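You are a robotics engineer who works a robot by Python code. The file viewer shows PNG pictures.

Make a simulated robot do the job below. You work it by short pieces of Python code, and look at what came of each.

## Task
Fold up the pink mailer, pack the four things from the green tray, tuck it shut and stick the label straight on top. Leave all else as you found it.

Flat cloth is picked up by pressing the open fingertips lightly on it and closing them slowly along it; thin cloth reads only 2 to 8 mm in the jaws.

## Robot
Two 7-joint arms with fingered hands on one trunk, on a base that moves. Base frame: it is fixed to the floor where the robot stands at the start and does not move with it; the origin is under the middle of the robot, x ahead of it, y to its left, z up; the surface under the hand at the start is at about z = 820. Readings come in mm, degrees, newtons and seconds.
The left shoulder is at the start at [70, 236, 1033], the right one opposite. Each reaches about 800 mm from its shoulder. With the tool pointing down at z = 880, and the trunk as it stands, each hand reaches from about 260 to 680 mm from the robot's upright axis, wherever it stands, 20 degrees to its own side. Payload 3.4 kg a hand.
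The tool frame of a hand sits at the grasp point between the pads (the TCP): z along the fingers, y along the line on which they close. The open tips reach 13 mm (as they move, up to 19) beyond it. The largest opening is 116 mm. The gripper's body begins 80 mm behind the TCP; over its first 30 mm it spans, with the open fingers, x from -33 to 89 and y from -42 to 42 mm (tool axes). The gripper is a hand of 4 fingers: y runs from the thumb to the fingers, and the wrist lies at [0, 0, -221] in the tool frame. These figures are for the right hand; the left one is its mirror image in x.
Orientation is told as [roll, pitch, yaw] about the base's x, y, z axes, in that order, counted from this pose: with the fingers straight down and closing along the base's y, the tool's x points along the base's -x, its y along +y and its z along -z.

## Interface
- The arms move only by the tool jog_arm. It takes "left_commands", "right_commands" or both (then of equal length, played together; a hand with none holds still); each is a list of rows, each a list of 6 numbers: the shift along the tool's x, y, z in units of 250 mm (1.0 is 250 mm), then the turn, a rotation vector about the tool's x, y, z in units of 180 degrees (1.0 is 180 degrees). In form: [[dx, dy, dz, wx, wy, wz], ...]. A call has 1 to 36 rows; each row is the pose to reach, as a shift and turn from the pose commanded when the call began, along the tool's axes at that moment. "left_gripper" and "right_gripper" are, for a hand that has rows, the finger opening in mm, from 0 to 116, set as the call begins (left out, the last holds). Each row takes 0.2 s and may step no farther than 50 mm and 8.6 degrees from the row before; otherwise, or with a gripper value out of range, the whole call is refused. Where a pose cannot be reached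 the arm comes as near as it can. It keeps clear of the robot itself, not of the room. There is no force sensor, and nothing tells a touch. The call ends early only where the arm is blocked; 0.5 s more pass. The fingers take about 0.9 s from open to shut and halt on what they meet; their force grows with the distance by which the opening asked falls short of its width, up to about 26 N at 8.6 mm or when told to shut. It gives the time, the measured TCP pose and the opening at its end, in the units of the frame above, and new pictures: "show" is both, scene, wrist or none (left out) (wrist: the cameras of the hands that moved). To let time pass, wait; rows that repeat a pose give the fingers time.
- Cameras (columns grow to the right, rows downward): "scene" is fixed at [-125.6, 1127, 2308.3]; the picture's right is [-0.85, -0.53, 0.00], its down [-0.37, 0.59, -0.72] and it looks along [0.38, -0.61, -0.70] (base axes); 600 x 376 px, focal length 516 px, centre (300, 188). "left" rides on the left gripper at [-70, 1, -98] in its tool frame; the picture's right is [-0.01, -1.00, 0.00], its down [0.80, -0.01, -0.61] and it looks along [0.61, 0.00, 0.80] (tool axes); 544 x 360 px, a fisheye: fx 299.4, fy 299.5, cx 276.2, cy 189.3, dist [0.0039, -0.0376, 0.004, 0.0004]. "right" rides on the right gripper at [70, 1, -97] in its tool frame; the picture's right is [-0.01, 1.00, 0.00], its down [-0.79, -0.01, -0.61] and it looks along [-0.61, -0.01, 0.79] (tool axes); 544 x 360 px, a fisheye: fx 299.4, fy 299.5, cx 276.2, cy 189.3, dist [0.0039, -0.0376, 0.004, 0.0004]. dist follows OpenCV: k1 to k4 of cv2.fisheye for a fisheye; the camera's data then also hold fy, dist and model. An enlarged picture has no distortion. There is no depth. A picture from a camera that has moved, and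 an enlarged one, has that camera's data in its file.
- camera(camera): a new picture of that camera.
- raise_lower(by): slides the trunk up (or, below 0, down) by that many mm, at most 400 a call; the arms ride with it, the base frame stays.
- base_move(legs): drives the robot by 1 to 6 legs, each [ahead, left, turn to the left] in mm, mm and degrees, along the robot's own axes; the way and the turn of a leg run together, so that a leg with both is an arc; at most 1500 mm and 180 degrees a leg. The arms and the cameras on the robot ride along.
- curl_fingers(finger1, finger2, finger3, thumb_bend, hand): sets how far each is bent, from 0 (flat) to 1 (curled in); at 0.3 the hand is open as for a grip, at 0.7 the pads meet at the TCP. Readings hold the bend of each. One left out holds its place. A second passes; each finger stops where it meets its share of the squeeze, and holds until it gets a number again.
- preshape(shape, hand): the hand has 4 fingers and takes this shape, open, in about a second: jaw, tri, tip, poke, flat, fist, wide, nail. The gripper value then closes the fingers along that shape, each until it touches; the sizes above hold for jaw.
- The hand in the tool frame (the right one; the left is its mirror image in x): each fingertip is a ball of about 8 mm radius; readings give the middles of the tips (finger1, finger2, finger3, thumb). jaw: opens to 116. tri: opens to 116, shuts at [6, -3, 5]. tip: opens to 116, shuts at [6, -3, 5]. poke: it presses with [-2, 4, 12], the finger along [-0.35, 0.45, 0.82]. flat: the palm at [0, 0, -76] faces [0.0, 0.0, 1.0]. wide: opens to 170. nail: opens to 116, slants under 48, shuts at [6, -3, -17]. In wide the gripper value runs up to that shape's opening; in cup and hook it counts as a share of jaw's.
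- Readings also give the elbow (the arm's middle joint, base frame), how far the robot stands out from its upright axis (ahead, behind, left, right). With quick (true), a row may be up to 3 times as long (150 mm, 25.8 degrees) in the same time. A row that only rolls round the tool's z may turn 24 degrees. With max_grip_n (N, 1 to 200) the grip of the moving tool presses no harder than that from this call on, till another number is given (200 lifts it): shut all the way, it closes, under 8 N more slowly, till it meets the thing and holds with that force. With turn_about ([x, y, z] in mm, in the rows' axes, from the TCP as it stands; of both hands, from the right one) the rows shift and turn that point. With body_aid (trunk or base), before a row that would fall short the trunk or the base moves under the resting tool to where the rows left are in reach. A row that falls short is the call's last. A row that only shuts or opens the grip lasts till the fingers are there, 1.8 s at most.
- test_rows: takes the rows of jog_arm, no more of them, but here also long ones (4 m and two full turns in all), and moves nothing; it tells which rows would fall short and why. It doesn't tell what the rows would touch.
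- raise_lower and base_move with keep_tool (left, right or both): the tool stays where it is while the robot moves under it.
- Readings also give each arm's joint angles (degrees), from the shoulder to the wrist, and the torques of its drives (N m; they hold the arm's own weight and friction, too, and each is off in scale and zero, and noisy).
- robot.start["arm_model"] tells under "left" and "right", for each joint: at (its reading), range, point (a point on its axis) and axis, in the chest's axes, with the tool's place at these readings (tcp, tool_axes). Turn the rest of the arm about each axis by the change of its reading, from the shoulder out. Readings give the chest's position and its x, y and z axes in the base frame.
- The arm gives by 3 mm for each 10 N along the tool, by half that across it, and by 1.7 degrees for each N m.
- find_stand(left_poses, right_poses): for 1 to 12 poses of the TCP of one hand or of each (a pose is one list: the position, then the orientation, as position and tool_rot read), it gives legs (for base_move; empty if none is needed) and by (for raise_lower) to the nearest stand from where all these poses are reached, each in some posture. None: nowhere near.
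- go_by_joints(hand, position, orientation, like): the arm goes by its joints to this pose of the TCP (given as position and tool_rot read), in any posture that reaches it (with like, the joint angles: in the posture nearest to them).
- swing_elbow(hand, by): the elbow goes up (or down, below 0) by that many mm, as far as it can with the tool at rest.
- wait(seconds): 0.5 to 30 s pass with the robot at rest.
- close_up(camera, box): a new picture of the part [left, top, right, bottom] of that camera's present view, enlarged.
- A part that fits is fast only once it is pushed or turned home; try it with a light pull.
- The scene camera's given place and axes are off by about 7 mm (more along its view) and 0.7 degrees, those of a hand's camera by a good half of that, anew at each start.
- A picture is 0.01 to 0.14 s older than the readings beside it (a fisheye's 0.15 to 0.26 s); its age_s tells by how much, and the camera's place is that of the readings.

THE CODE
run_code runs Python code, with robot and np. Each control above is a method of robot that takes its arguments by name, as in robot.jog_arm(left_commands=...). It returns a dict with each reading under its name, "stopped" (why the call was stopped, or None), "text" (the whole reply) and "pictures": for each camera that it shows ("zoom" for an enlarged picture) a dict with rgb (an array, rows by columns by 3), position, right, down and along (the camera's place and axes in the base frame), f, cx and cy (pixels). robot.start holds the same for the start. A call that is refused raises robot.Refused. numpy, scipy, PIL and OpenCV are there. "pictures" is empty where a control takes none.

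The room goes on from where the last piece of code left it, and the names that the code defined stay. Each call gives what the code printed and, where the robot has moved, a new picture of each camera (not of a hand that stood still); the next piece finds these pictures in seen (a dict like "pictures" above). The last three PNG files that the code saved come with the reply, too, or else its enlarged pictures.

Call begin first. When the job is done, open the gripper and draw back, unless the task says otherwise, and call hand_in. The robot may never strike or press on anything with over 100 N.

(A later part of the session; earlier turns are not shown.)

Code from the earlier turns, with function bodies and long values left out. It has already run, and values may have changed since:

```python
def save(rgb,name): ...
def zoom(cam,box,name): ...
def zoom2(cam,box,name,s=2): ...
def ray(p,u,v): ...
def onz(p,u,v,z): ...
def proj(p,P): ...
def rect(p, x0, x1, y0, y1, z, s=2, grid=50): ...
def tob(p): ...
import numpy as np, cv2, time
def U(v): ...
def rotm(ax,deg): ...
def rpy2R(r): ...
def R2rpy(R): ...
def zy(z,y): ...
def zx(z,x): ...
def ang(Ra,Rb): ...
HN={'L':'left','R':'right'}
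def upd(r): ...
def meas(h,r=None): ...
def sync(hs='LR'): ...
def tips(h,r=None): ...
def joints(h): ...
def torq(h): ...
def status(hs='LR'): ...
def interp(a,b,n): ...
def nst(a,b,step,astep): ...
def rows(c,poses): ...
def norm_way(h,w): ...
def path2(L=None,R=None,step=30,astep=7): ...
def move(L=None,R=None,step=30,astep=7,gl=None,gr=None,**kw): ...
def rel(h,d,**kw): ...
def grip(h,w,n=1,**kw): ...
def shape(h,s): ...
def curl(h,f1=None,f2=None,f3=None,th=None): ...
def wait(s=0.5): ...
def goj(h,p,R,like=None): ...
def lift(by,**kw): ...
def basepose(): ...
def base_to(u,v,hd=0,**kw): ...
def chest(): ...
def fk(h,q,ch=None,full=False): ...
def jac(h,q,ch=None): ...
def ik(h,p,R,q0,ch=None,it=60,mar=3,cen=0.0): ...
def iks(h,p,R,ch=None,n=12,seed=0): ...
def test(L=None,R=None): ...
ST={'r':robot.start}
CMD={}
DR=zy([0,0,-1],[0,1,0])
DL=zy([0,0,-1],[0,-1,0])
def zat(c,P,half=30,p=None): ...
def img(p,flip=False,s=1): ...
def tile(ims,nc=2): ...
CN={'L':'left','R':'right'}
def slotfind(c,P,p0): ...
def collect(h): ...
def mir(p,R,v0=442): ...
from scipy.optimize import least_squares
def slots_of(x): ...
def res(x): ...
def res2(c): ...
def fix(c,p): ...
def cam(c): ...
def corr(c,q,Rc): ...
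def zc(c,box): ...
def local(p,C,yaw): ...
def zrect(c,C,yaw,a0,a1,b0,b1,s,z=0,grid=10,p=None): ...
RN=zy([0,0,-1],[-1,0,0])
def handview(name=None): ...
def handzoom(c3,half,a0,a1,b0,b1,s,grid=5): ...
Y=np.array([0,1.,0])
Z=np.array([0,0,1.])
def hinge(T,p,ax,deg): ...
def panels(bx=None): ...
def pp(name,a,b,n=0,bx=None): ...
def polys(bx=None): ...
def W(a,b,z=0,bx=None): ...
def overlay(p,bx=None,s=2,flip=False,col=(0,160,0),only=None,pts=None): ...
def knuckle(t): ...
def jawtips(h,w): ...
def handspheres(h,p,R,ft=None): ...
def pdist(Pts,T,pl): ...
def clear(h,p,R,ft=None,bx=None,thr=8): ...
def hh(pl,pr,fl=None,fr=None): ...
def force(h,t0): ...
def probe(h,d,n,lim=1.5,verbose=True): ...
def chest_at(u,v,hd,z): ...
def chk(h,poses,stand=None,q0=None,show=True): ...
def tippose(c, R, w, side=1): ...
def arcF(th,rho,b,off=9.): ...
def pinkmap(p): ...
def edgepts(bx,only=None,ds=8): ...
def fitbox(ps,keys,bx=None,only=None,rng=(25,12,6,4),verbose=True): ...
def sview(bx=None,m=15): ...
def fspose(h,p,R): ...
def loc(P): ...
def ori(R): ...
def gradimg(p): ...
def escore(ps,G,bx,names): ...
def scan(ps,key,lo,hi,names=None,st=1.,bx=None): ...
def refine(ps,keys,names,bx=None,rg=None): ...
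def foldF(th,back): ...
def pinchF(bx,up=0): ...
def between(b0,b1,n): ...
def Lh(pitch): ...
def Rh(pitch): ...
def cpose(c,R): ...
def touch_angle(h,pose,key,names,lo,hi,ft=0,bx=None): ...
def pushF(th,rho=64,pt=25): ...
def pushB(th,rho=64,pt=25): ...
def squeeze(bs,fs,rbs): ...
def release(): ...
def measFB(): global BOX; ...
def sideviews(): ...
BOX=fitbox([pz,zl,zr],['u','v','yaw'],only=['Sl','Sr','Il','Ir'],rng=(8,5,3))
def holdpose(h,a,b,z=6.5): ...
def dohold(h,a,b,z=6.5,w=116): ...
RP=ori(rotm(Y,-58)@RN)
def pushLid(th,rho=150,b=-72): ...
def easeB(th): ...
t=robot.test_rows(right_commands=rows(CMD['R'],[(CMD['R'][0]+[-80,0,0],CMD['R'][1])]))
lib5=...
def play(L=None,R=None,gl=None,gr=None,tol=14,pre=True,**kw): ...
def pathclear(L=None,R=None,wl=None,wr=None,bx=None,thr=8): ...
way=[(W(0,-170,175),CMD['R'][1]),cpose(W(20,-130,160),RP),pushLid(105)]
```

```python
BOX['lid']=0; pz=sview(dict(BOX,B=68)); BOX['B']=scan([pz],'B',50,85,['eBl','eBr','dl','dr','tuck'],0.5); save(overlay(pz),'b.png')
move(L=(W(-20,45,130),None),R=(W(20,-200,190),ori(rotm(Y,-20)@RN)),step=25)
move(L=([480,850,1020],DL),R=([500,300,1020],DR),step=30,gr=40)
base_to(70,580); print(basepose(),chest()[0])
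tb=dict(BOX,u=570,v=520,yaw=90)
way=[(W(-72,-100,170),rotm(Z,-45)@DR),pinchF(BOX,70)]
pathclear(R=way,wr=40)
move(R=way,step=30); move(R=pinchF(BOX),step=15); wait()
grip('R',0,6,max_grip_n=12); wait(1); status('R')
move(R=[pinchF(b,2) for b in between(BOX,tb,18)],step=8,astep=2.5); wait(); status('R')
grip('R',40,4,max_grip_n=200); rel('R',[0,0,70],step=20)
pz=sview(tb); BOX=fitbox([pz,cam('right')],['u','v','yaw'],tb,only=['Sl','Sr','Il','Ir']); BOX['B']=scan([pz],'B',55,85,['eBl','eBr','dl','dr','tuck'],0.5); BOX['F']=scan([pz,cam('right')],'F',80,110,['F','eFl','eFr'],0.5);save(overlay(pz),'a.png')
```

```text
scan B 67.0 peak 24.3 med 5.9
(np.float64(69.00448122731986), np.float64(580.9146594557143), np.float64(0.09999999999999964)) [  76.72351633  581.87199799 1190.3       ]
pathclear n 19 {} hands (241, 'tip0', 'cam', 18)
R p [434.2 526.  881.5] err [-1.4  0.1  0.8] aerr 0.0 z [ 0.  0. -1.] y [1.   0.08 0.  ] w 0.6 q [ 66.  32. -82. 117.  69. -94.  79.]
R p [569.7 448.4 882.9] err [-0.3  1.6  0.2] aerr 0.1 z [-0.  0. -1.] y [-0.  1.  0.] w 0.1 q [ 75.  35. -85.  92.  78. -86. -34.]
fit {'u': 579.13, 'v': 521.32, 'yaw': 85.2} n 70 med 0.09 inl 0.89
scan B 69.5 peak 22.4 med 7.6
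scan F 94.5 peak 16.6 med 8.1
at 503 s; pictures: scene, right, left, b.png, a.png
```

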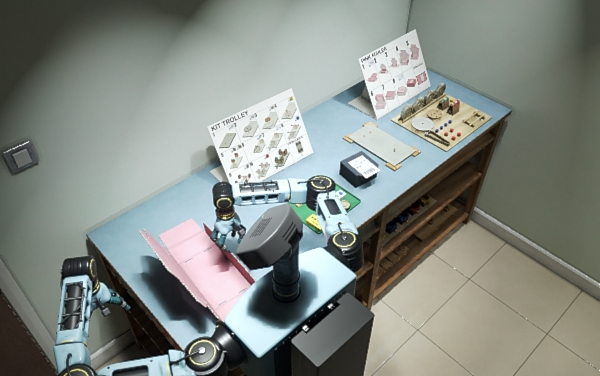

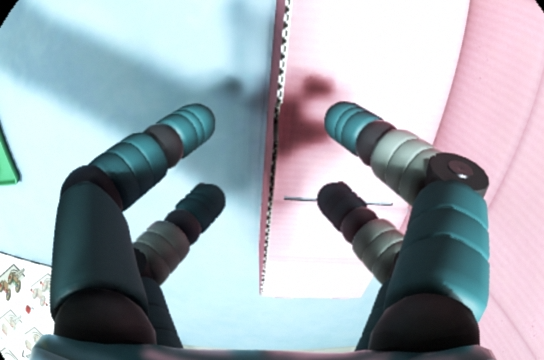

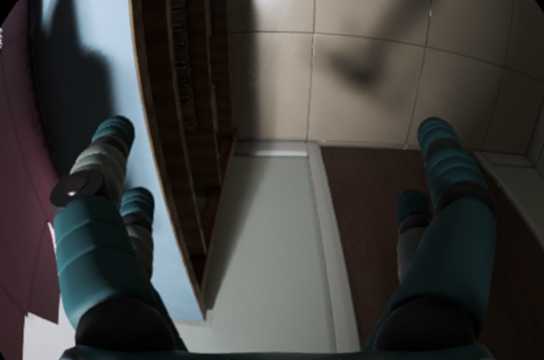

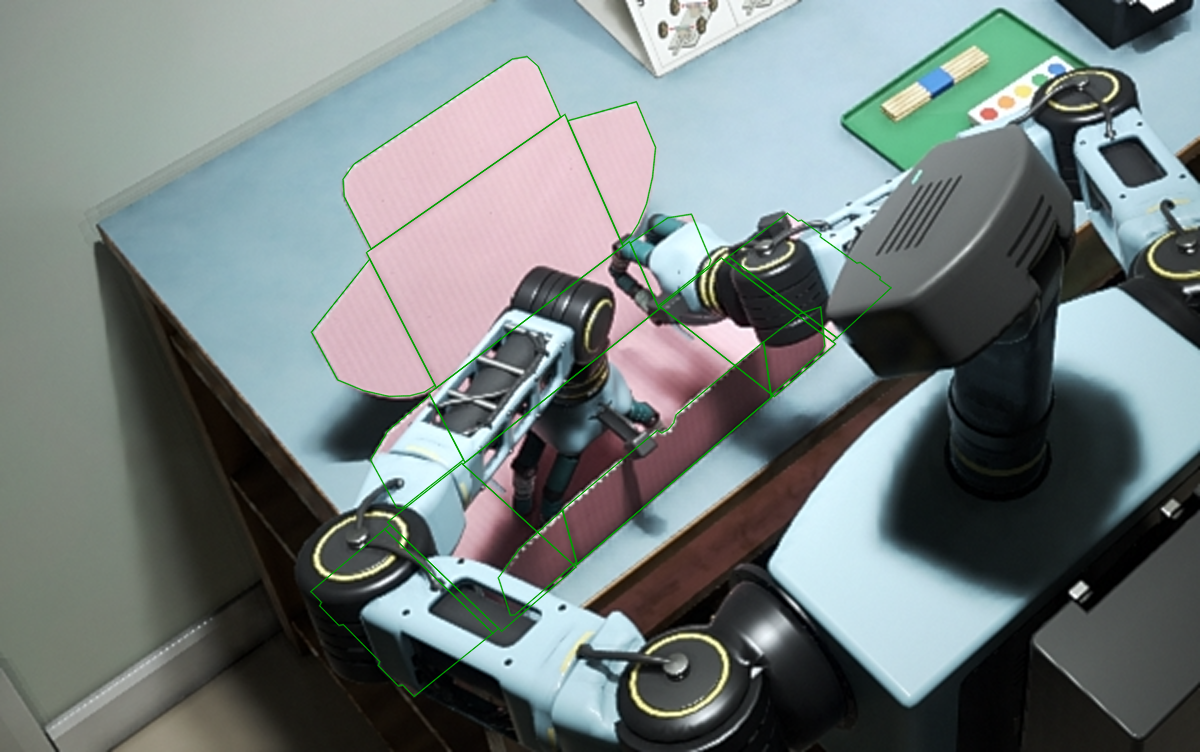

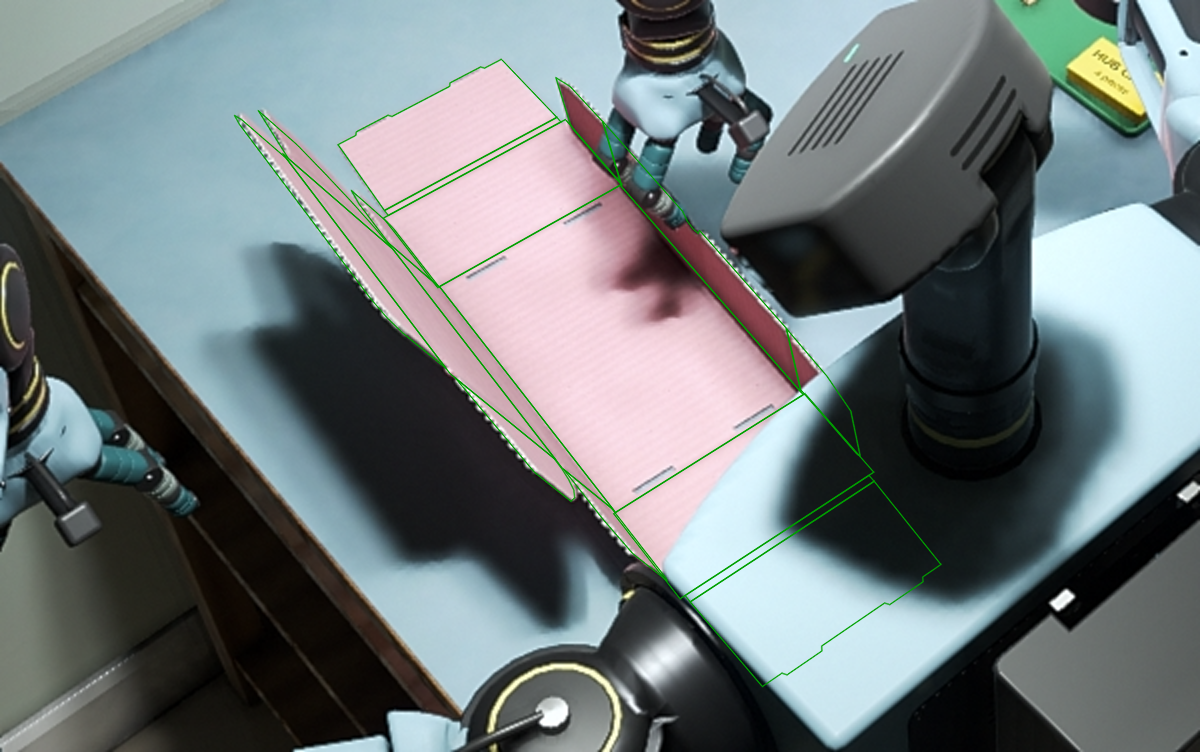

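```python
BOX['B']=68
wl=[cpose(W(300,0,130),Lh(30)),cpose(W(200,0,70),Lh(12)),pushB(62,72,12)]
wr=[(W(-130,0,150),None),cpose(W(-130,0,130),Rh(20)),cpose(W(-108,0,70),Rh(17)),pushF(90,68,15)]
pathclear(wl,wr,0,0)
move(L=wl,R=wr,gl=0,gr=0,step=22); wait(); status()
move(L=[pushB(b,r,min(25,12+(b-62)*0.35)) for b,r in zip(np.linspace(68,103,9),np.linspace(72,63,9))],R=[pushF(f,r,18) for f,r in zip(np.linspace(95,124,9),np.linspace(68,62,9))],step=6)
move(L=pushB(106,69),R=pushF(125,60,20),step=4)
def obsB(th):
    global BOX
    BOX['B']=th; pz=sview(); pl=cam('left'); pr=cam('right'); BOX=fitbox([pz],['u','v','yaw'],only=['Sl','Sr','Il','Ir'],rng=(10,6,3))
    BOX['B']=scan([pz,pl,pr],'B',th-12,th+12,['eBl','eBr','dl','dr','tuck'],0.5); return pz
BOX['F']=125; obsB(106)
move(L=[pushB(t,70) for t in np.linspace(108,123,4)],step=5); wait(); obsB(123)
release(); BOX['F']=94; pz=obsB(90); BOX['F']=scan([pz],'F',80,105,['F','eFl','eFr'],0.5); save(overlay(pz),'a.png')
```

```text
pathclear n 36 {'L:B-tip': (6.0, 33), 'L:lid-tip': (7.0, 33), 'R:F-tip': (7.0, 35)} hands (190, 'tip0', 'tip0', 35)
L p [587.7 645.4 879.8] err [-2.  -1.3  0. ] aerr 0.2 z [-0.08 -0.98 -0.21] y [-0.02 -0.21  0.98] w 0.1 q [  46.   32.  -62.   58.  141.  -71. -104.]
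R p [570.5 429.3 890.3] err [-0.8  1.   0.2] aerr 0.4 z [ 0.08  0.96 -0.26] y [0.03 0.26 0.97] w 0.0 q [  38.   52.  -56.   76.  144.  -63. -102.]
fit {'u': 580.17, 'v': 523.97, 'yaw': 85.04} n 32 med 0.02 inl 1.00
scan B 105.0 peak 43.5 med 12.9
fit {'u': 579.88, 'v': 524.15, 'yaw': 85.02} n 36 med 0.00 inl 1.00
scan B 119.0 peak 34.3 med 10.5
fit {'u': 580.56, 'v': 525.17, 'yaw': 84.78} n 42 med 0.76 inl 0.95
scan B 88.0 peak 54.9 med 19.5
scan F 100.5 peak 15.1 med 3.5
at 520 s; pictures: scene, right, left, a.png
```

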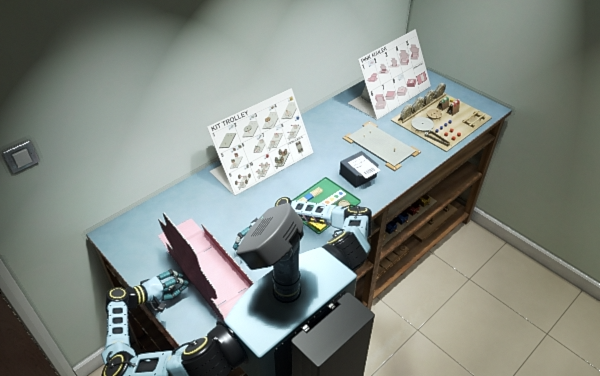

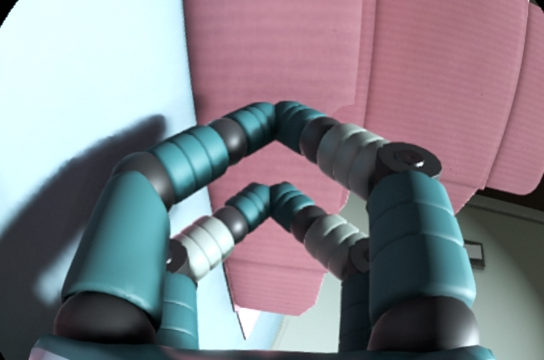

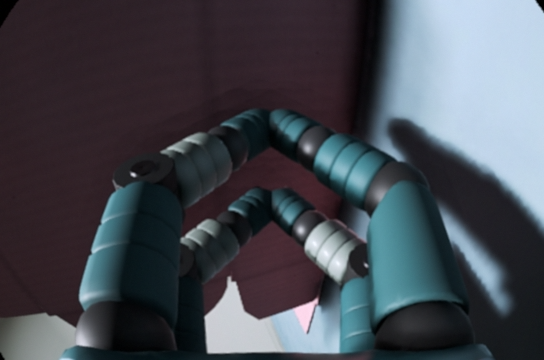

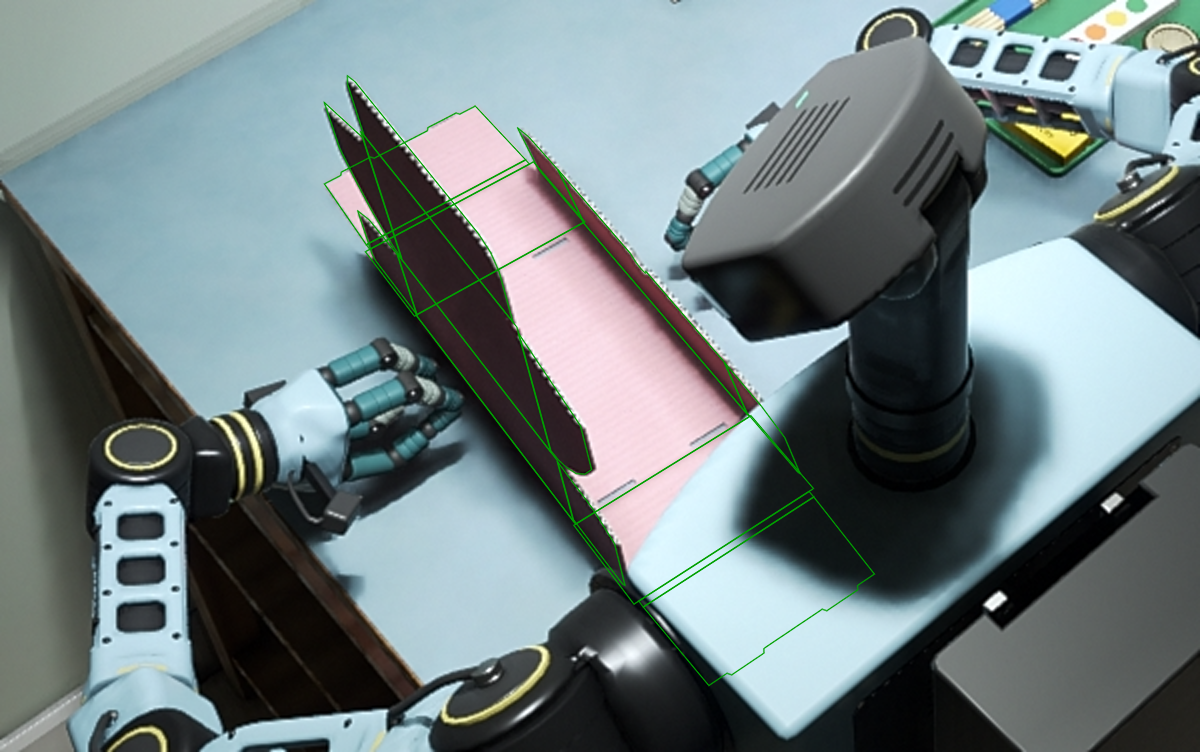

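```python
wl=[cpose(W(260,0,150),Lh(40)),([500,930,1020],DL)]; wr=[cpose(W(-170,0,160),Rh(45)),pinchF(BOX,90)]
pathclear(wl,wr,0,40)
move(L=wl,R=wr,step=30,gr=40)
tb=dict(BOX,u=495,v=515,yaw=-4)
move(R=pinchF(BOX),step=15); wait()
grip('R',0,6,max_grip_n=12); wait(1); status('R')
move(R=[pinchF(b,2) for b in between(BOX,tb,24)],step=6,astep=2); wait(); status('R')
grip('R',40,4,max_grip_n=200); rel('R',[0,0,100],step=20)
tb.update(yaw=0,u=502,v=522,F=94)
pz=sview(tb); BOX=fitbox([pz,cam('right')],['u','v','yaw'],tb,only=['Sl','Sr','Il','Ir'])
move(R=([480,300,1000],DR),step=35,gr=116)
RSIDE=rotm(Z,75)@rotm(Y,-35)@DR; LSIDE=mir([0,0,0],rotm(Z,85)@rotm(Y,-35)@DR)[1]
move(R=(W(-10,-300,110),ori(RSIDE)),L=(W(0,330,110),ori(LSIDE)),gl=116,step=35); wait(); status()
pz,zl,zr=sideviews()
BOX=fitbox([pz,zl,zr],['u','v','yaw'],only=['Sl','Sr','Il','Ir'],rng=(8,5,3))
BOX['B']=scan([pz,zl,zr],'B',80,100,['eBl','eBr'],0.5); BOX['F']=scan([pz,zl,zr],'F',80,110,['F','eFl','eFr'],0.5); BOX['lid']=scan([pz,zl,zr],'lid',-8,8,['dl','dr','tuck'],0.5)
save(overlay(pz),'a.png'); save(overlay(zl,flip=True),'b.png')
```

```text
pathclear n 25 {} hands (209, 'tip1', 'tip1', 0)
R p [574.4 460.4 878.6] err [-0.1  1.4 -1.3] aerr 0.3 z [ 0.  0. -1.] y [0.09 1.   0.  ] w 4.2 q [ 74.  33. -84.  89.  76. -86. -28.]
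R p [427.8 522.1 880.7] err [-0.9  2.5 -1.2] aerr 0.3 z [-0.01  0.   -1.  ] y [ 1.   -0.07 -0.01] w 4.6 q [ 64.  33. -81. 119.  68. -95.  87.]
fit {'u': 499.79, 'v': 515.85, 'yaw': -1.93} n 51 med 0.83 inl 0.88
L p [511.5 845.5 931.6] err [ 0.6 -0.2  1.6] aerr 0.2 z [ 0.03 -0.57 -0.82] y [-1.   -0.06  0.  ] w 116.3 q [  64.   78.  -75.  104.  116.  -67. -160.]
R p [480.5 217.1 930.7] err [0.8 0.7 0.7] aerr 0.2 z [ 0.17  0.55 -0.82] y [-0.96  0.29 -0.  ] w 115.8 q [  62.   95.  -78.  105.  123.  -62. -166.]
fit {'u': 499.71, 'v': 521.38, 'yaw': -1.68} n 101 med 0.48 inl 0.81
scan B 86.5 peak 18.3 med 8.4
scan F 91.5 peak 47.5 med 15.2
scan lid -3.0 peak 57.5 med 25.2
at 552 s; pictures: scene, right, left, a.png, b.png
```

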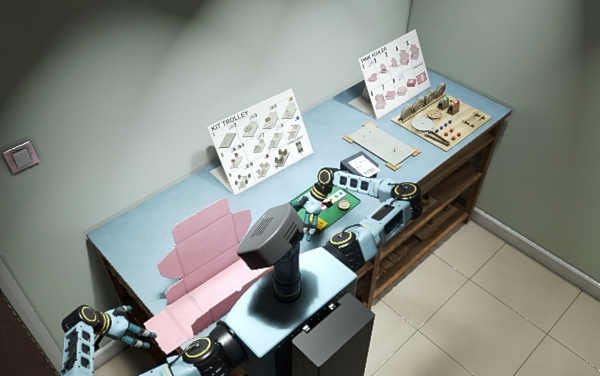

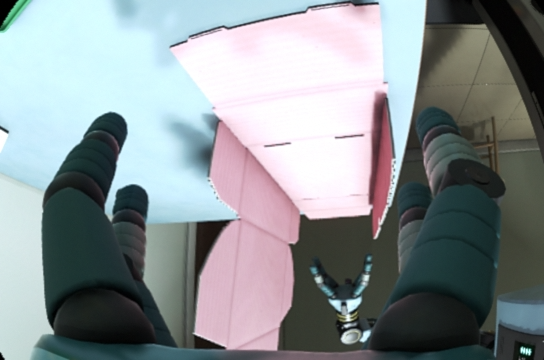

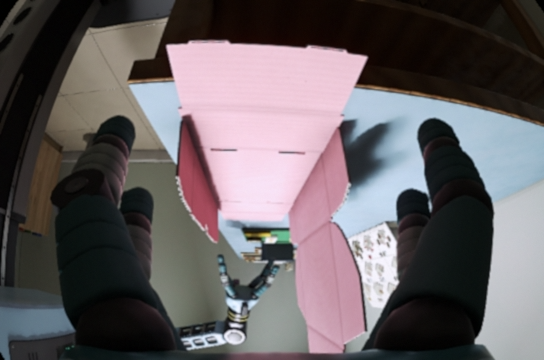

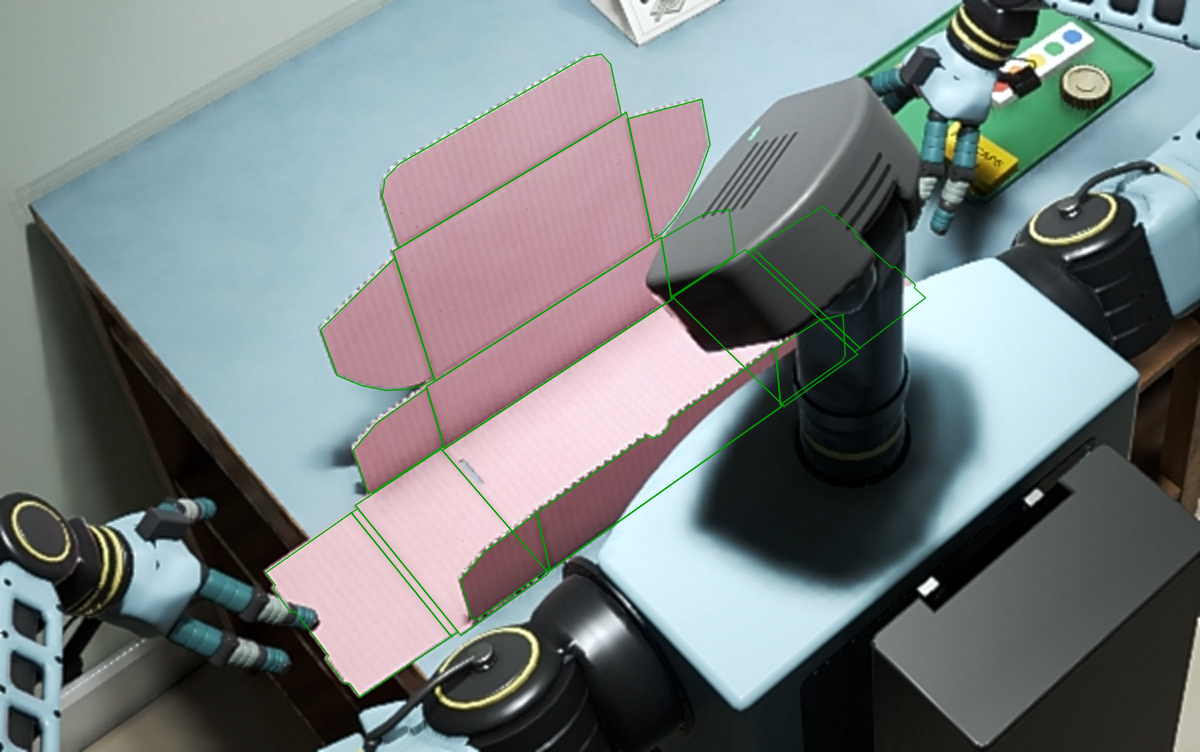

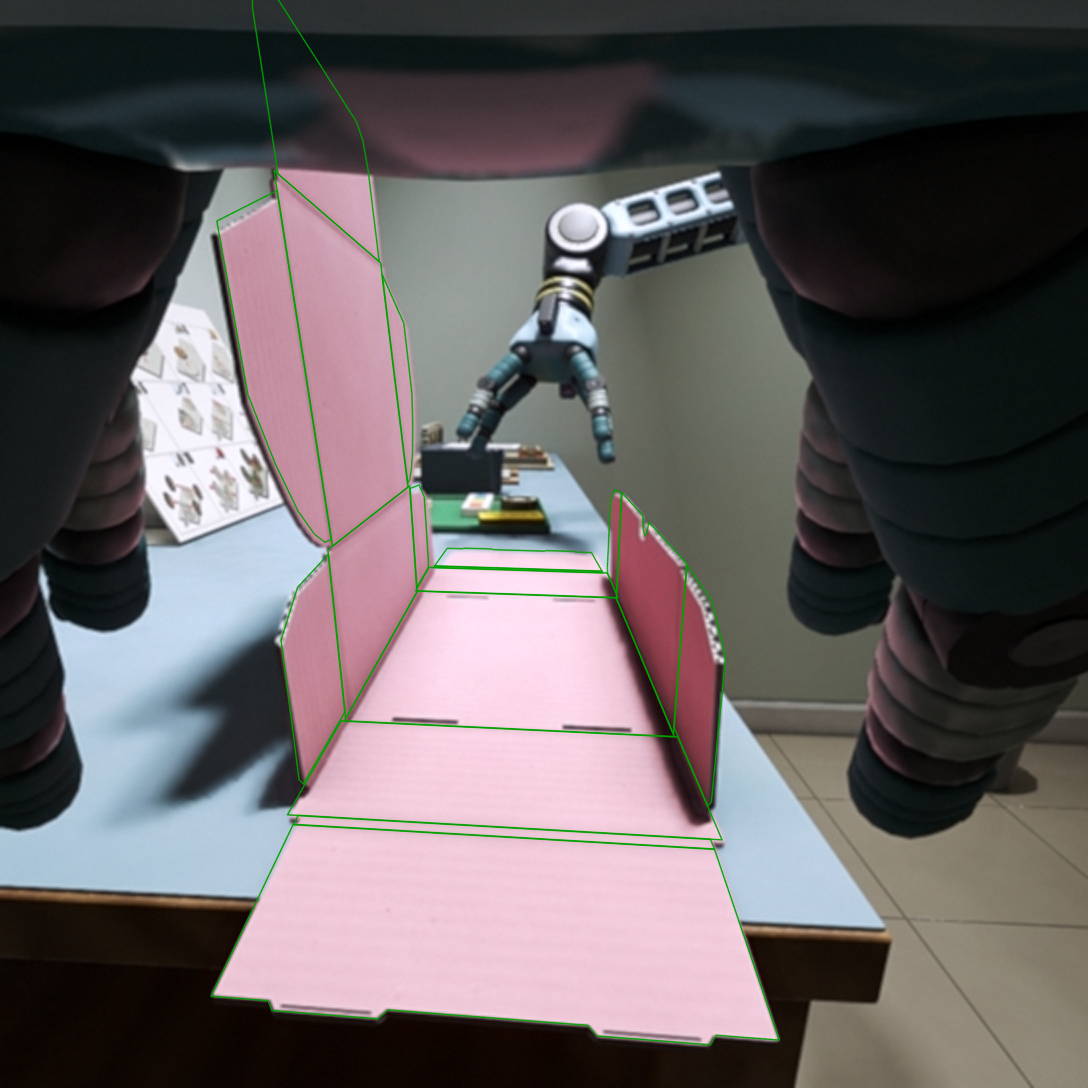

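```python
def sg(h): return 1 if h=='L' else -1
def sideR(h,pitch,camup=True,yaw=0):
    s=sg(h); z=np.array([0,-s*np.cos(np.radians(pitch)),-np.sin(np.radians(pitch))])
    camdir=np.array([0,0,1.]) if camup else np.array([-1.,0,0])
    return ori(rotm(Z,yaw*s)@zx(z,camdir*(-s)))
def earpose(h,ear,g,R,r=57,zt=48,gap=0):
    bx=dict(BOX,**{ear:g}); (Rp,t),_=panels(bx)[ear]; s=sg(h); f=-1 if ear[1]=='F' else 1
    n=-Rp[:,2]; d=Rp[:,1]*s; n[2]=0; d[2]=0; n=U(n); d=U(d); hp=pp(ear,f*(76.5+zt),118*s,0,bx)
    S,rad,N=handspheres(h,np.zeros(3),R,0); m=np.array([k[:3] in('tip','dis') for k in N]); S=S[m]; rad=rad[m]
    sup=S@n-rad; w=np.exp(-(sup-sup.min())/2.5); along=(w*(S@d)).sum()/w.sum()
    p=hp+n*(2.5+gap-sup.min())+d*(r-along); p[2]=820+zt-5*R[2,2]
    return p,R
RE=sideR('L',18); print(RE.round(2))
hold=holdpose('R',0,-15)
for ear in('eFl','eBl'):
    for g in (0,20,40,60,90,110,128):
        p=earpose('L',ear,g,RE); print(ear,g,loc(p[0]).round(),clear('L',*p,0,dict(BOX,**{'eFl':92,ear:g}),8),hh(p,hold,0,116)[0])
st=(40,600,0,1150)
chk('L',[earpose('L','eFl',g,RE) for g in(0,60,128)]+[earpose('L','eBl',g,RE) for g in(0,60,128)],st,q0=[40,40,-50,80,120,-60,20]); chk('R',[hold],st,q0=[76,23,-94,85,77,-79,-21])
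```

```text
[[ 0.01  1.   -0.03]
 [ 0.31 -0.03 -0.95]
 [-0.95  0.   -0.31]]
eFl 0 [-124.  144.   50.] ['eFl-dist1 1'] 119
eFl 20 [-104.  151.   50.] ['eFl-dist0 4'] 110
eFl 40 [-71. 161.  50.] ['eFl-dist0 2'] 102
eFl 60 [-42. 165.  50.] ['eFl-tip0 2'] 99
eFl 90 [-18. 139.  50.] ['eFl-tip0 1'] 73
eFl 110 [-10. 119.  50.] ['eFl-tip3 1'] 53
eFl 128 [-10.  97.  50.] ['eFl-tip3 1'] 32
eBl 0 [128. 144.  50.] ['eBl-dist3 0'] 122
eBl 20 [108. 151.  50.] ['eBl-dist3 1'] 113
eBl 40 [ 75. 161.  50.] ['eBl-dist3 1'] 104
eBl 60 [ 46. 165.  50.] ['eBl-tip3 1'] 100
eBl 90 [ 22. 139.  50.] ['eBl-tip0 1'] 73
eBl 110 [ 14. 119.  50.] ['eFl-dist3 -2', 'eBl-tip0 2'] 53
eBl 128 [14. 97. 50.] ['eFl-dist2 -7', 'eBl-tip0 2'] 33
L [380. 669. 870.] e 0 0 q [ -4.  48. -21. 117. 111. -60.  11.] mar 27 d 353 wrist/chest [ 346.  280. -212.] elb [ 121. 1030.  958.]
L [463. 687. 870.] e 0 0 q [ 11.  36. -20.  98. 107. -74.  11.] mar 41 d 424 wrist/chest [ 429.  298. -212.] elb [178. 988. 933.]
L [493. 619. 870.] e 0 0 q [ 20.  27. -28.  91. 101. -70.  15.] mar 45 d 445 wrist/chest [ 459.  229. -212.] elb [218. 946. 925.]
L [632. 662. 870.] e 0 0 q [ 54.  11. -26.  29. 100. -86.  -9.] mar 27 d 573 wrist/chest [ 598.  272. -212.] elb [ 343.  873. 1014.]
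L [551. 685. 870.] e 0 0 q [ 30.  27. -25.  72. 106. -80.   6.] mar 35 d 501 wrist/chest [ 517.  295. -212.] elb [256. 947. 949.]
L [517. 618. 870.] e 0 0 q [ 25.  24. -29.  84. 101. -71.  13.] mar 44 d 467 wrist/chest [ 483.  229. -212.] elb [237. 935. 930.]
R [499. 506. 826.] e 0 0 q [ 78.  31. -93.  96.  79. -82. -23.] mar 33 d 430 wrist/chest [ 459.  -94. -102.] elb [ 350.  245. 1096.]
at 552 s; pictures: none, as the robot has not moved
```

```python
def slotpose(cams,guess=None):
    bx=dict(guess or BOX); Ls=np.array([[-40.48,-114.48],[40.48,-114.48],[-40.48,114.48],[40.48,114.48]]); A=[];Q=[]
    for c in cams:
        p0=cam(c)
        for k,l in enumerate(Ls):
            P=W(l[0],l[1],1.7,bx); f=slotfind(c,P,p0)
            if f is not None: A.append(l);Q.append(f[0][:2])
    if not A: print('no slots'); return bx
    A=np.array(A);Q=np.array(Q)
    def res(x): return np.r_[((A@rotm(Z,x[2])[:2,:2].T+x[:2])-Q).ravel(),(x[2]-bx['yaw'])*0.7]
    s=least_squares(res,[bx['u'],bx['v'],bx['yaw']]); bx.update(u=round(s.x[0],2),v=round(s.x[1],2),yaw=round(s.x[2],2))
    print('slots',len(A),s.x.round(2),'max res',np.abs(res(s.x)[:-1]).max().round(1)); return bx
move(L=([470,880,1020],DL),R=([470,330,1020],DR),step=35,gl=0)
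base_to(45,600); print(basepose(),chest()[0])
move(R=(W(0,-15,130),ori(DR)),step=30); wait()
BOX=slotpose(['right','scene'])
tR0=dohold('R',0,-15)
RE=sideR('L',18)
def shiftb(p,db,dz=0,da=0): return (p[0]+rotm(Z,BOX['yaw'])@np.array([da,db,dz],float),p[1])
p0=earpose('L','eFl',0,RE,gap=12)
way=[shiftb(p0,130,80,20),shiftb(p0,70),p0]
pathclear(L=way,wl=0); chk('L',way)
move(L=way,step=30); status()
```

```text
(np.float64(50.47915982249462), np.float64(597.2282264123281), np.float64(0.0)) [  50.77085847  599.58723296 1193.3       ]
slots 4 [499.05 521.32  -1.77] max res 0.8
hold clear ['base-tip0 2', 'table-tip0 4']
hold force [  0.7   1.7 -14.1]
pathclear n 34 {} hands (128, 'tip0', 'dist0', 33)
L [391. 799. 950.] e 0 0 q [ 23.  86. -53. 111. 158. -60. -21.] mar 6 d 375 wrist/chest [ 351.  408. -175.] elb [ 147. 1107. 1161.]
L [370. 740. 870.] e 0 0 q [-14.  52. -13. 109. 120. -66.  -5.] mar 35 d 383 wrist/chest [ 329.  348. -255.] elb [  99. 1048. 1019.]
L [367. 670. 870.] e 0 0 q [-11.  41. -18. 113. 105. -64.   5.] mar 31 d 366 wrist/chest [ 327.  278. -255.] elb [ 100. 1008.  979.]
L p [364.7 670.3 867.8] err [-2.7  0.4 -1.7] aerr 0.1 z [-0.03 -0.95 -0.31] y [ 1.   -0.03  0.  ] w 0.0 q [ 36.  67. -81. 114. 149. -36. -22.]
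R p [499.5 505.4 833.6] err [ 0.9 -0.9  7.1] aerr 0.2 z [ 0.  0. -1.] y [0.03 1.   0.  ] w 114.2 q [ 64.  32. -83.  96.  68. -85. -24.]
at 570 s; pictures: scene, right, left, 691_zoom.png, 692_zoom.png, 693_zoom.png
```

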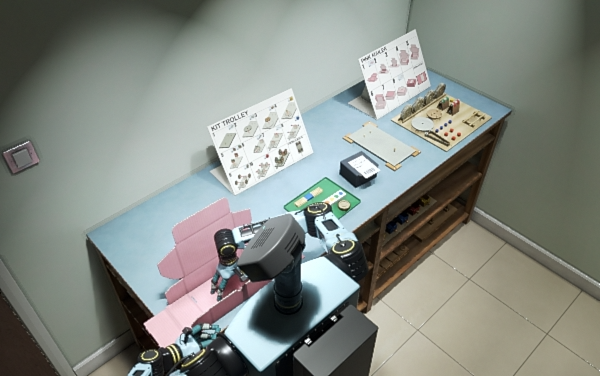

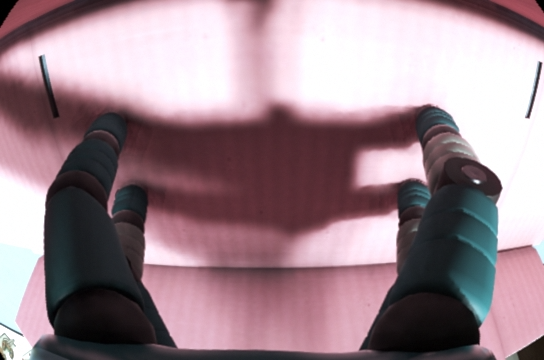

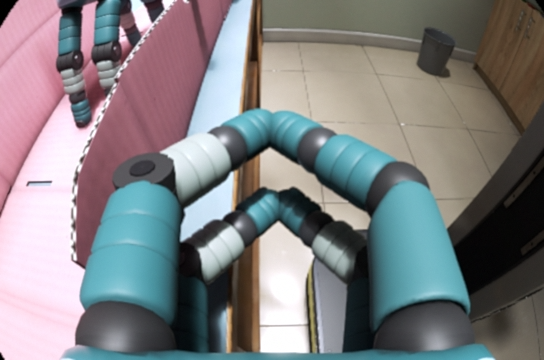

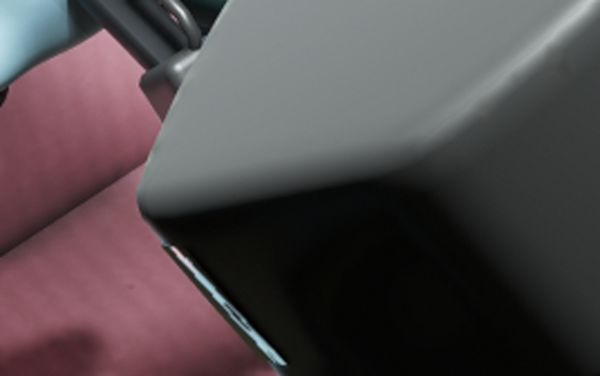

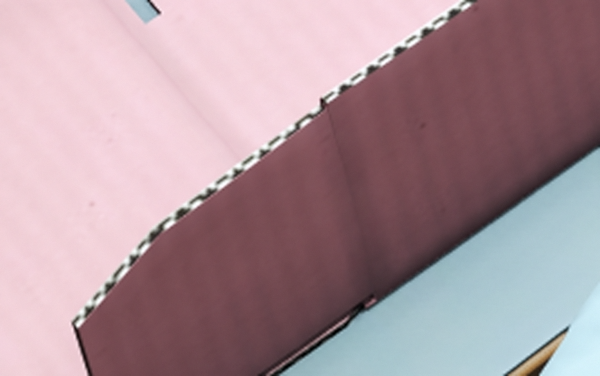

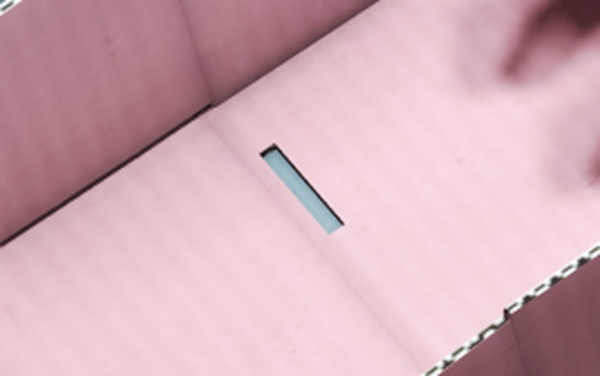

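```python
def foldear(h,ear,g0,g1,R):
    c=CN[h]
    move(**{h:[earpose(h,ear,g,R) for g in list(np.arange(g0,g1,8))+[g1]]},step=7); wait(0.5)
    p=cam(c); BOX[ear]=g1; g=scan([p],ear,g1-20,g1+10); im1=overlay(p,dict(BOX,**{ear:g}),flip=True,s=1.5)
    move(**{h:[earpose(h,ear,g,R) for g in np.arange(g1-8,75,-8)]},step=9)
    move(**{h:shiftb(CMD[h],40*sg(h),25)},step=15); wait(0.5)
    p=cam(c); z=zat(c,W(0,118*sg(h),50),110,p); BOX[ear]=scan([z],ear,65,115)
    save(tile([im1,overlay(z,flip=True,s=1.5)]),'a.png')
foldear('L','eFl',0,126,RE); status()
```

```text
scan eFl 115.0 peak 1.2 med 0.4
scan eFl 101.0 peak 0.8 med 0.5
L p [475.7 712.3 892.1] err [-2.  -1.  -2.4] aerr 0.2 z [-0.03 -0.95 -0.31] y [ 1.   -0.03  0.  ] w 0.0 q [ 40.  59. -67.  93. 145. -55. -12.]
R p [500.9 505.1 834.2] err [ 2.3 -1.2  7.7] aerr 0.2 z [ 0. -0. -1.] y [0.03 1.   0.  ] w 115.9 q [ 65.  32. -83.  96.  68. -85. -24.]
at 583 s; pictures: scene, left, a.png
```

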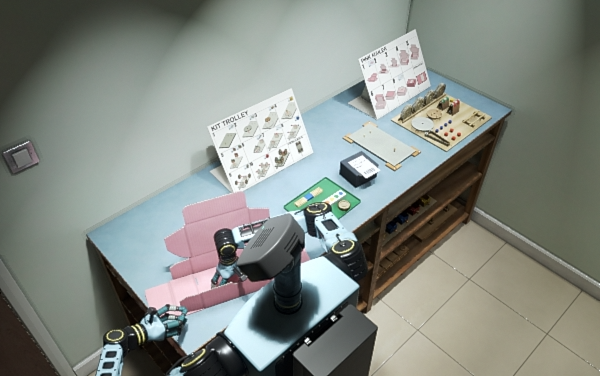

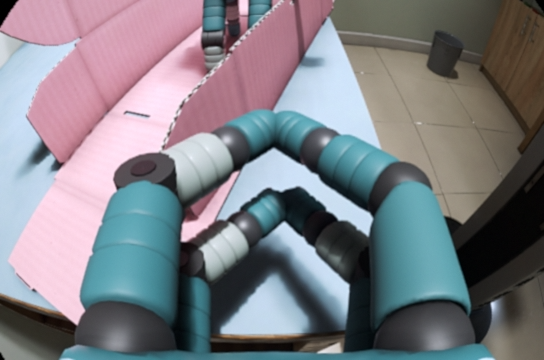

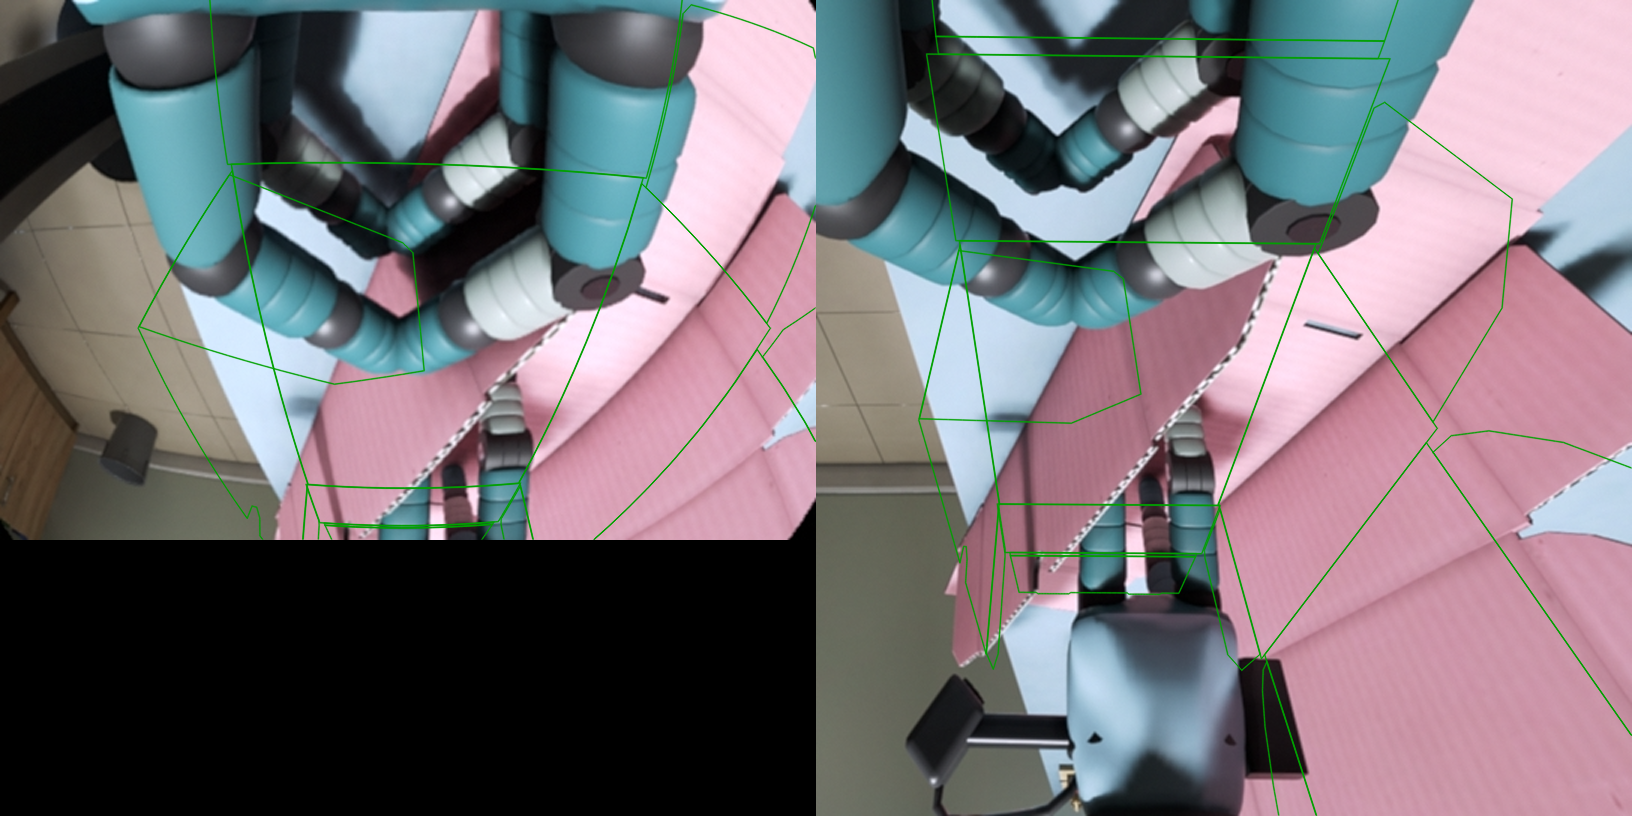

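```python
move(L=shiftb(CMD['L'],90,60,-30),step=25)
rel('R',[0,0,125],step=20); wait()
BOX.update(eFl=0,yaw=-28,u=515,v=515)
pz=sview(m=30); BOX=fitbox([pz],['u','v','yaw'],rng=(40,25,12,6,4)); BOX=slotpose(['right','scene'])
pr=cam('right'); pl=cam('left')
BOX['B']=scan([pz,pl,pr],'B',75,100,['eBl','eBr'],0.5); BOX['lid']=scan([pz],'lid',-8,8,['dl','dr','tuck'],0.5); BOX['F']=scan([pz,pr,pl],'F',80,110,['F','eFr'],0.5); BOX['eFl']=scan([pz,pl],'eFl',-10,60)
save(overlay(pz),'a.png'); save(overlay(pl),'b.png'); save(overlay(pr,flip=True),'c.png')
```

```text
fit {'u': 520.74, 'v': 493.0, 'yaw': -20.3} n 174 med 0.82 inl 0.93
no slots
scan B 88.5 peak 10.8 med 6.5
scan lid -5.5 peak 18.3 med 12.9
scan F 92.0 peak 17.2 med 6.3
scan eFl 7.0 peak 6.8 med 1.3
at 587 s; pictures: scene, right, left, a.png, b.png, c.png
```

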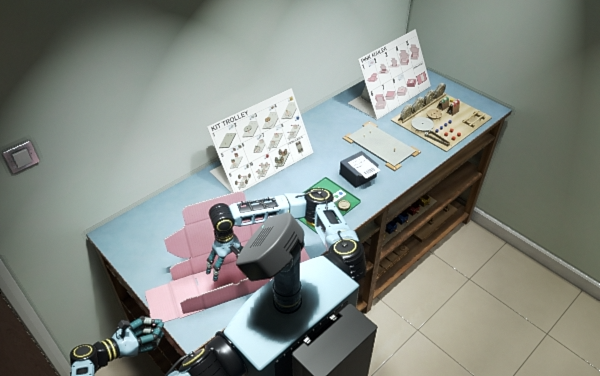

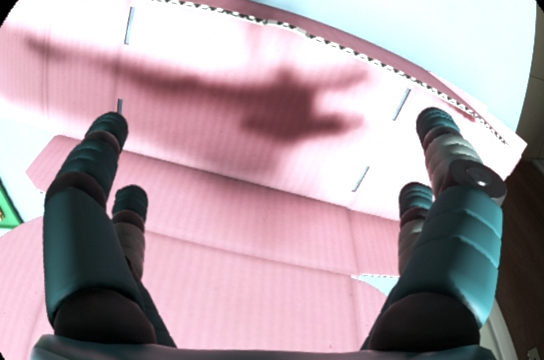

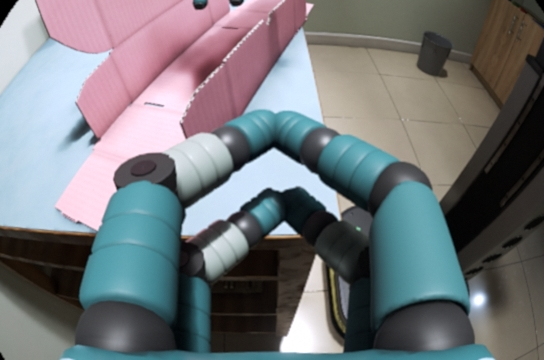

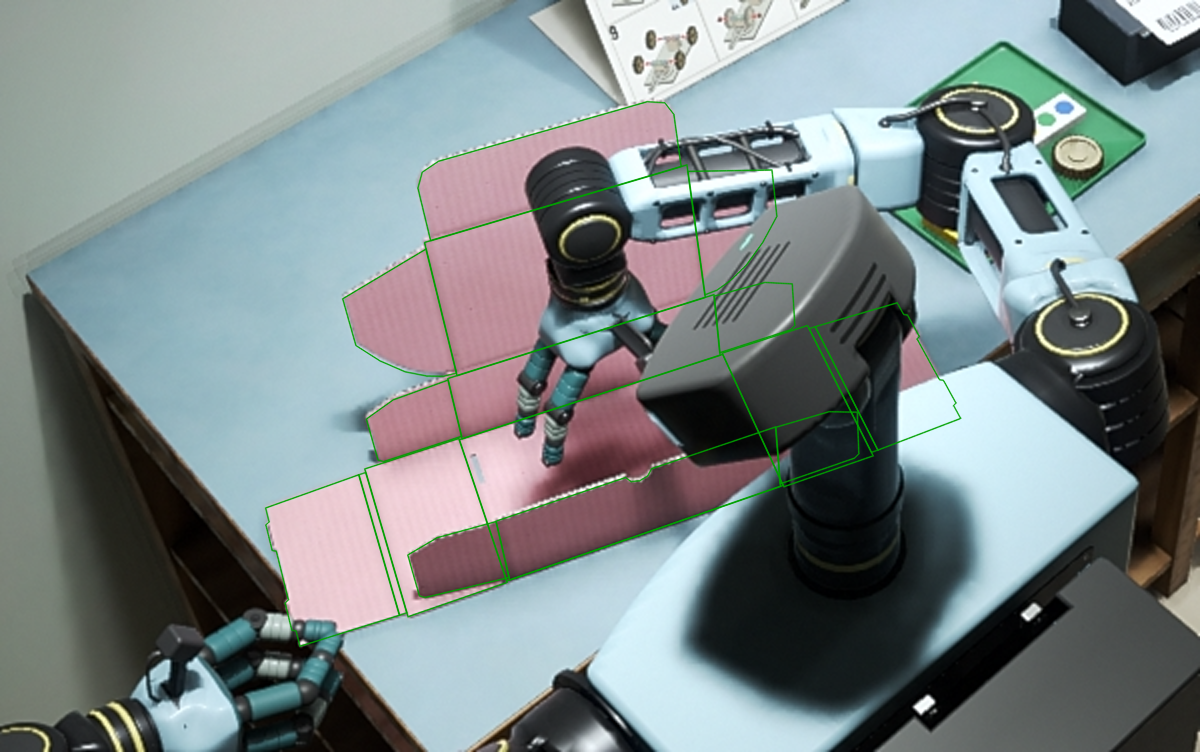

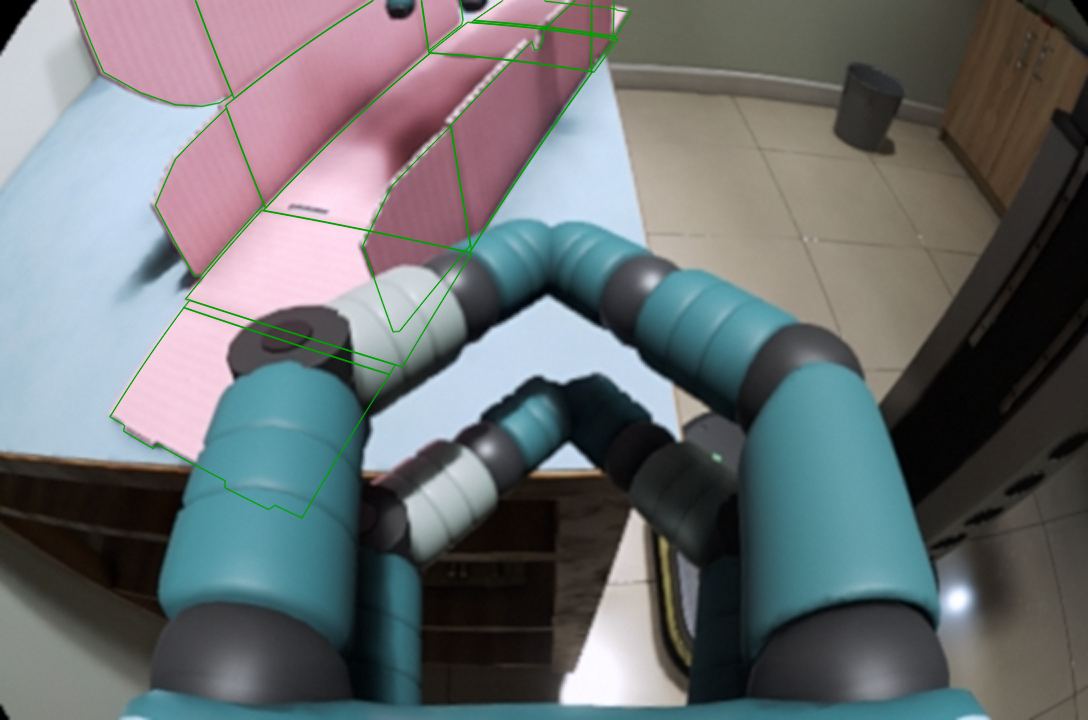

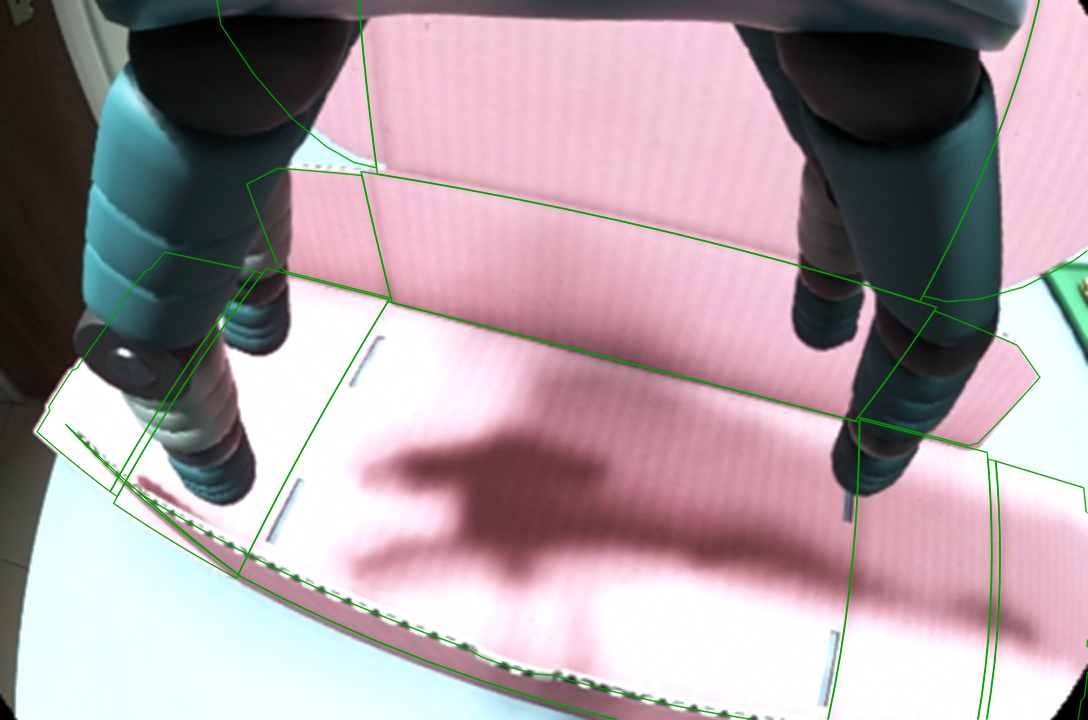

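```python
def slotfind(c,P,p0,yaw=None):
    yaw=BOX['yaw'] if yaw is None else yaw
    uv=proj(p0,P); Wd,H=(600,376) if c=='scene' else (544,360)
    if not(15<uv[0]<Wd-15 and 15<uv[1]<H-15): return None
    dist=np.linalg.norm(P-p0['position']); half=float(np.clip(p0['f']*34/dist,14,60))
    pz=zat(c,P,half,p0); s=5; hw=34
    im=rect(local(pz,P,yaw),-hw,hw,-hw,hw,0,s,0).astype(float); br=im[...,0]
    bg=cv2.medianBlur(br.astype(np.uint8),81).astype(float)
    m=((br<0.86*bg)|((im[...,0]<im[...,1]-6)&(bg>20))).astype(np.uint8)
    m=cv2.morphologyEx(cv2.morphologyEx(m,cv2.MORPH_OPEN,np.ones((5,5))),cv2.MORPH_CLOSE,np.ones((5,5)))
    n,lab,st,ce=cv2.connectedComponentsWithStats(m)
    for k in range(1,n):
        w,h,a=st[k,2]/s,st[k,3]/s,st[k,4]/s/s
        if 3.8<w<7.5 and 28.5<h<33.5 and a>0.7*w*h: return P+rotm(Z,yaw)@np.array([hw-ce[k,1]/s,hw-ce[k,0]/s,0]),(w,h)
    return None
BOX.update(B=87,lid=-3); BOX=slotpose(['right','scene'])
move(L=([480,950,1020],DL),R=([430,420,1040],DR),step=30)
P=W(-500,10); base_to(P[0],P[1],BOX['yaw']); print(basepose(),chest()[0]); status()
shape('L','wide'); FT={}
for w in (170,155,140,125,110):
    grip('L',w,2); wait(); FT[w]=np.array(ST['r']['left_fingertips']); print(w,np.abs(FT[w][:,1]).mean().round(1),FT[w][:,2].mean().round(1))
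grip('L',170,3)
```

```text
slots 4 [519.37 492.45 -20.29] max res 0.4
(np.float64(50.44049605392763), np.float64(675.5583515565726), np.float64(-20.900000000000002)) [  54.51141023  676.97526997 1191.9       ]
L p [ 578.2  852.2 1020.5] err [0. 0. 0.] aerr 0.0 z [ 0. -0. -1.] y [-0.36 -0.93  0.  ] w 0.0 q [  68.   74.  -56.  110.   88. -104.  -56.]
R p [ 344.1  374.2 1040.4] err [0. 0. 0.] aerr 0.0 z [-0. -0. -1.] y [ 0.36  0.93 -0.  ] w 115.9 q [  82.   55.  -68.  124.   95. -106.  -20.]
170 93.9 -13.3
155 85.7 -7.5
140 77.8 -2.5
125 70.0 2.0
110 62.8 4.8
at 604 s; pictures: scene, right, left, 744_zoom.png, 745_zoom.png, 746_zoom.png
```

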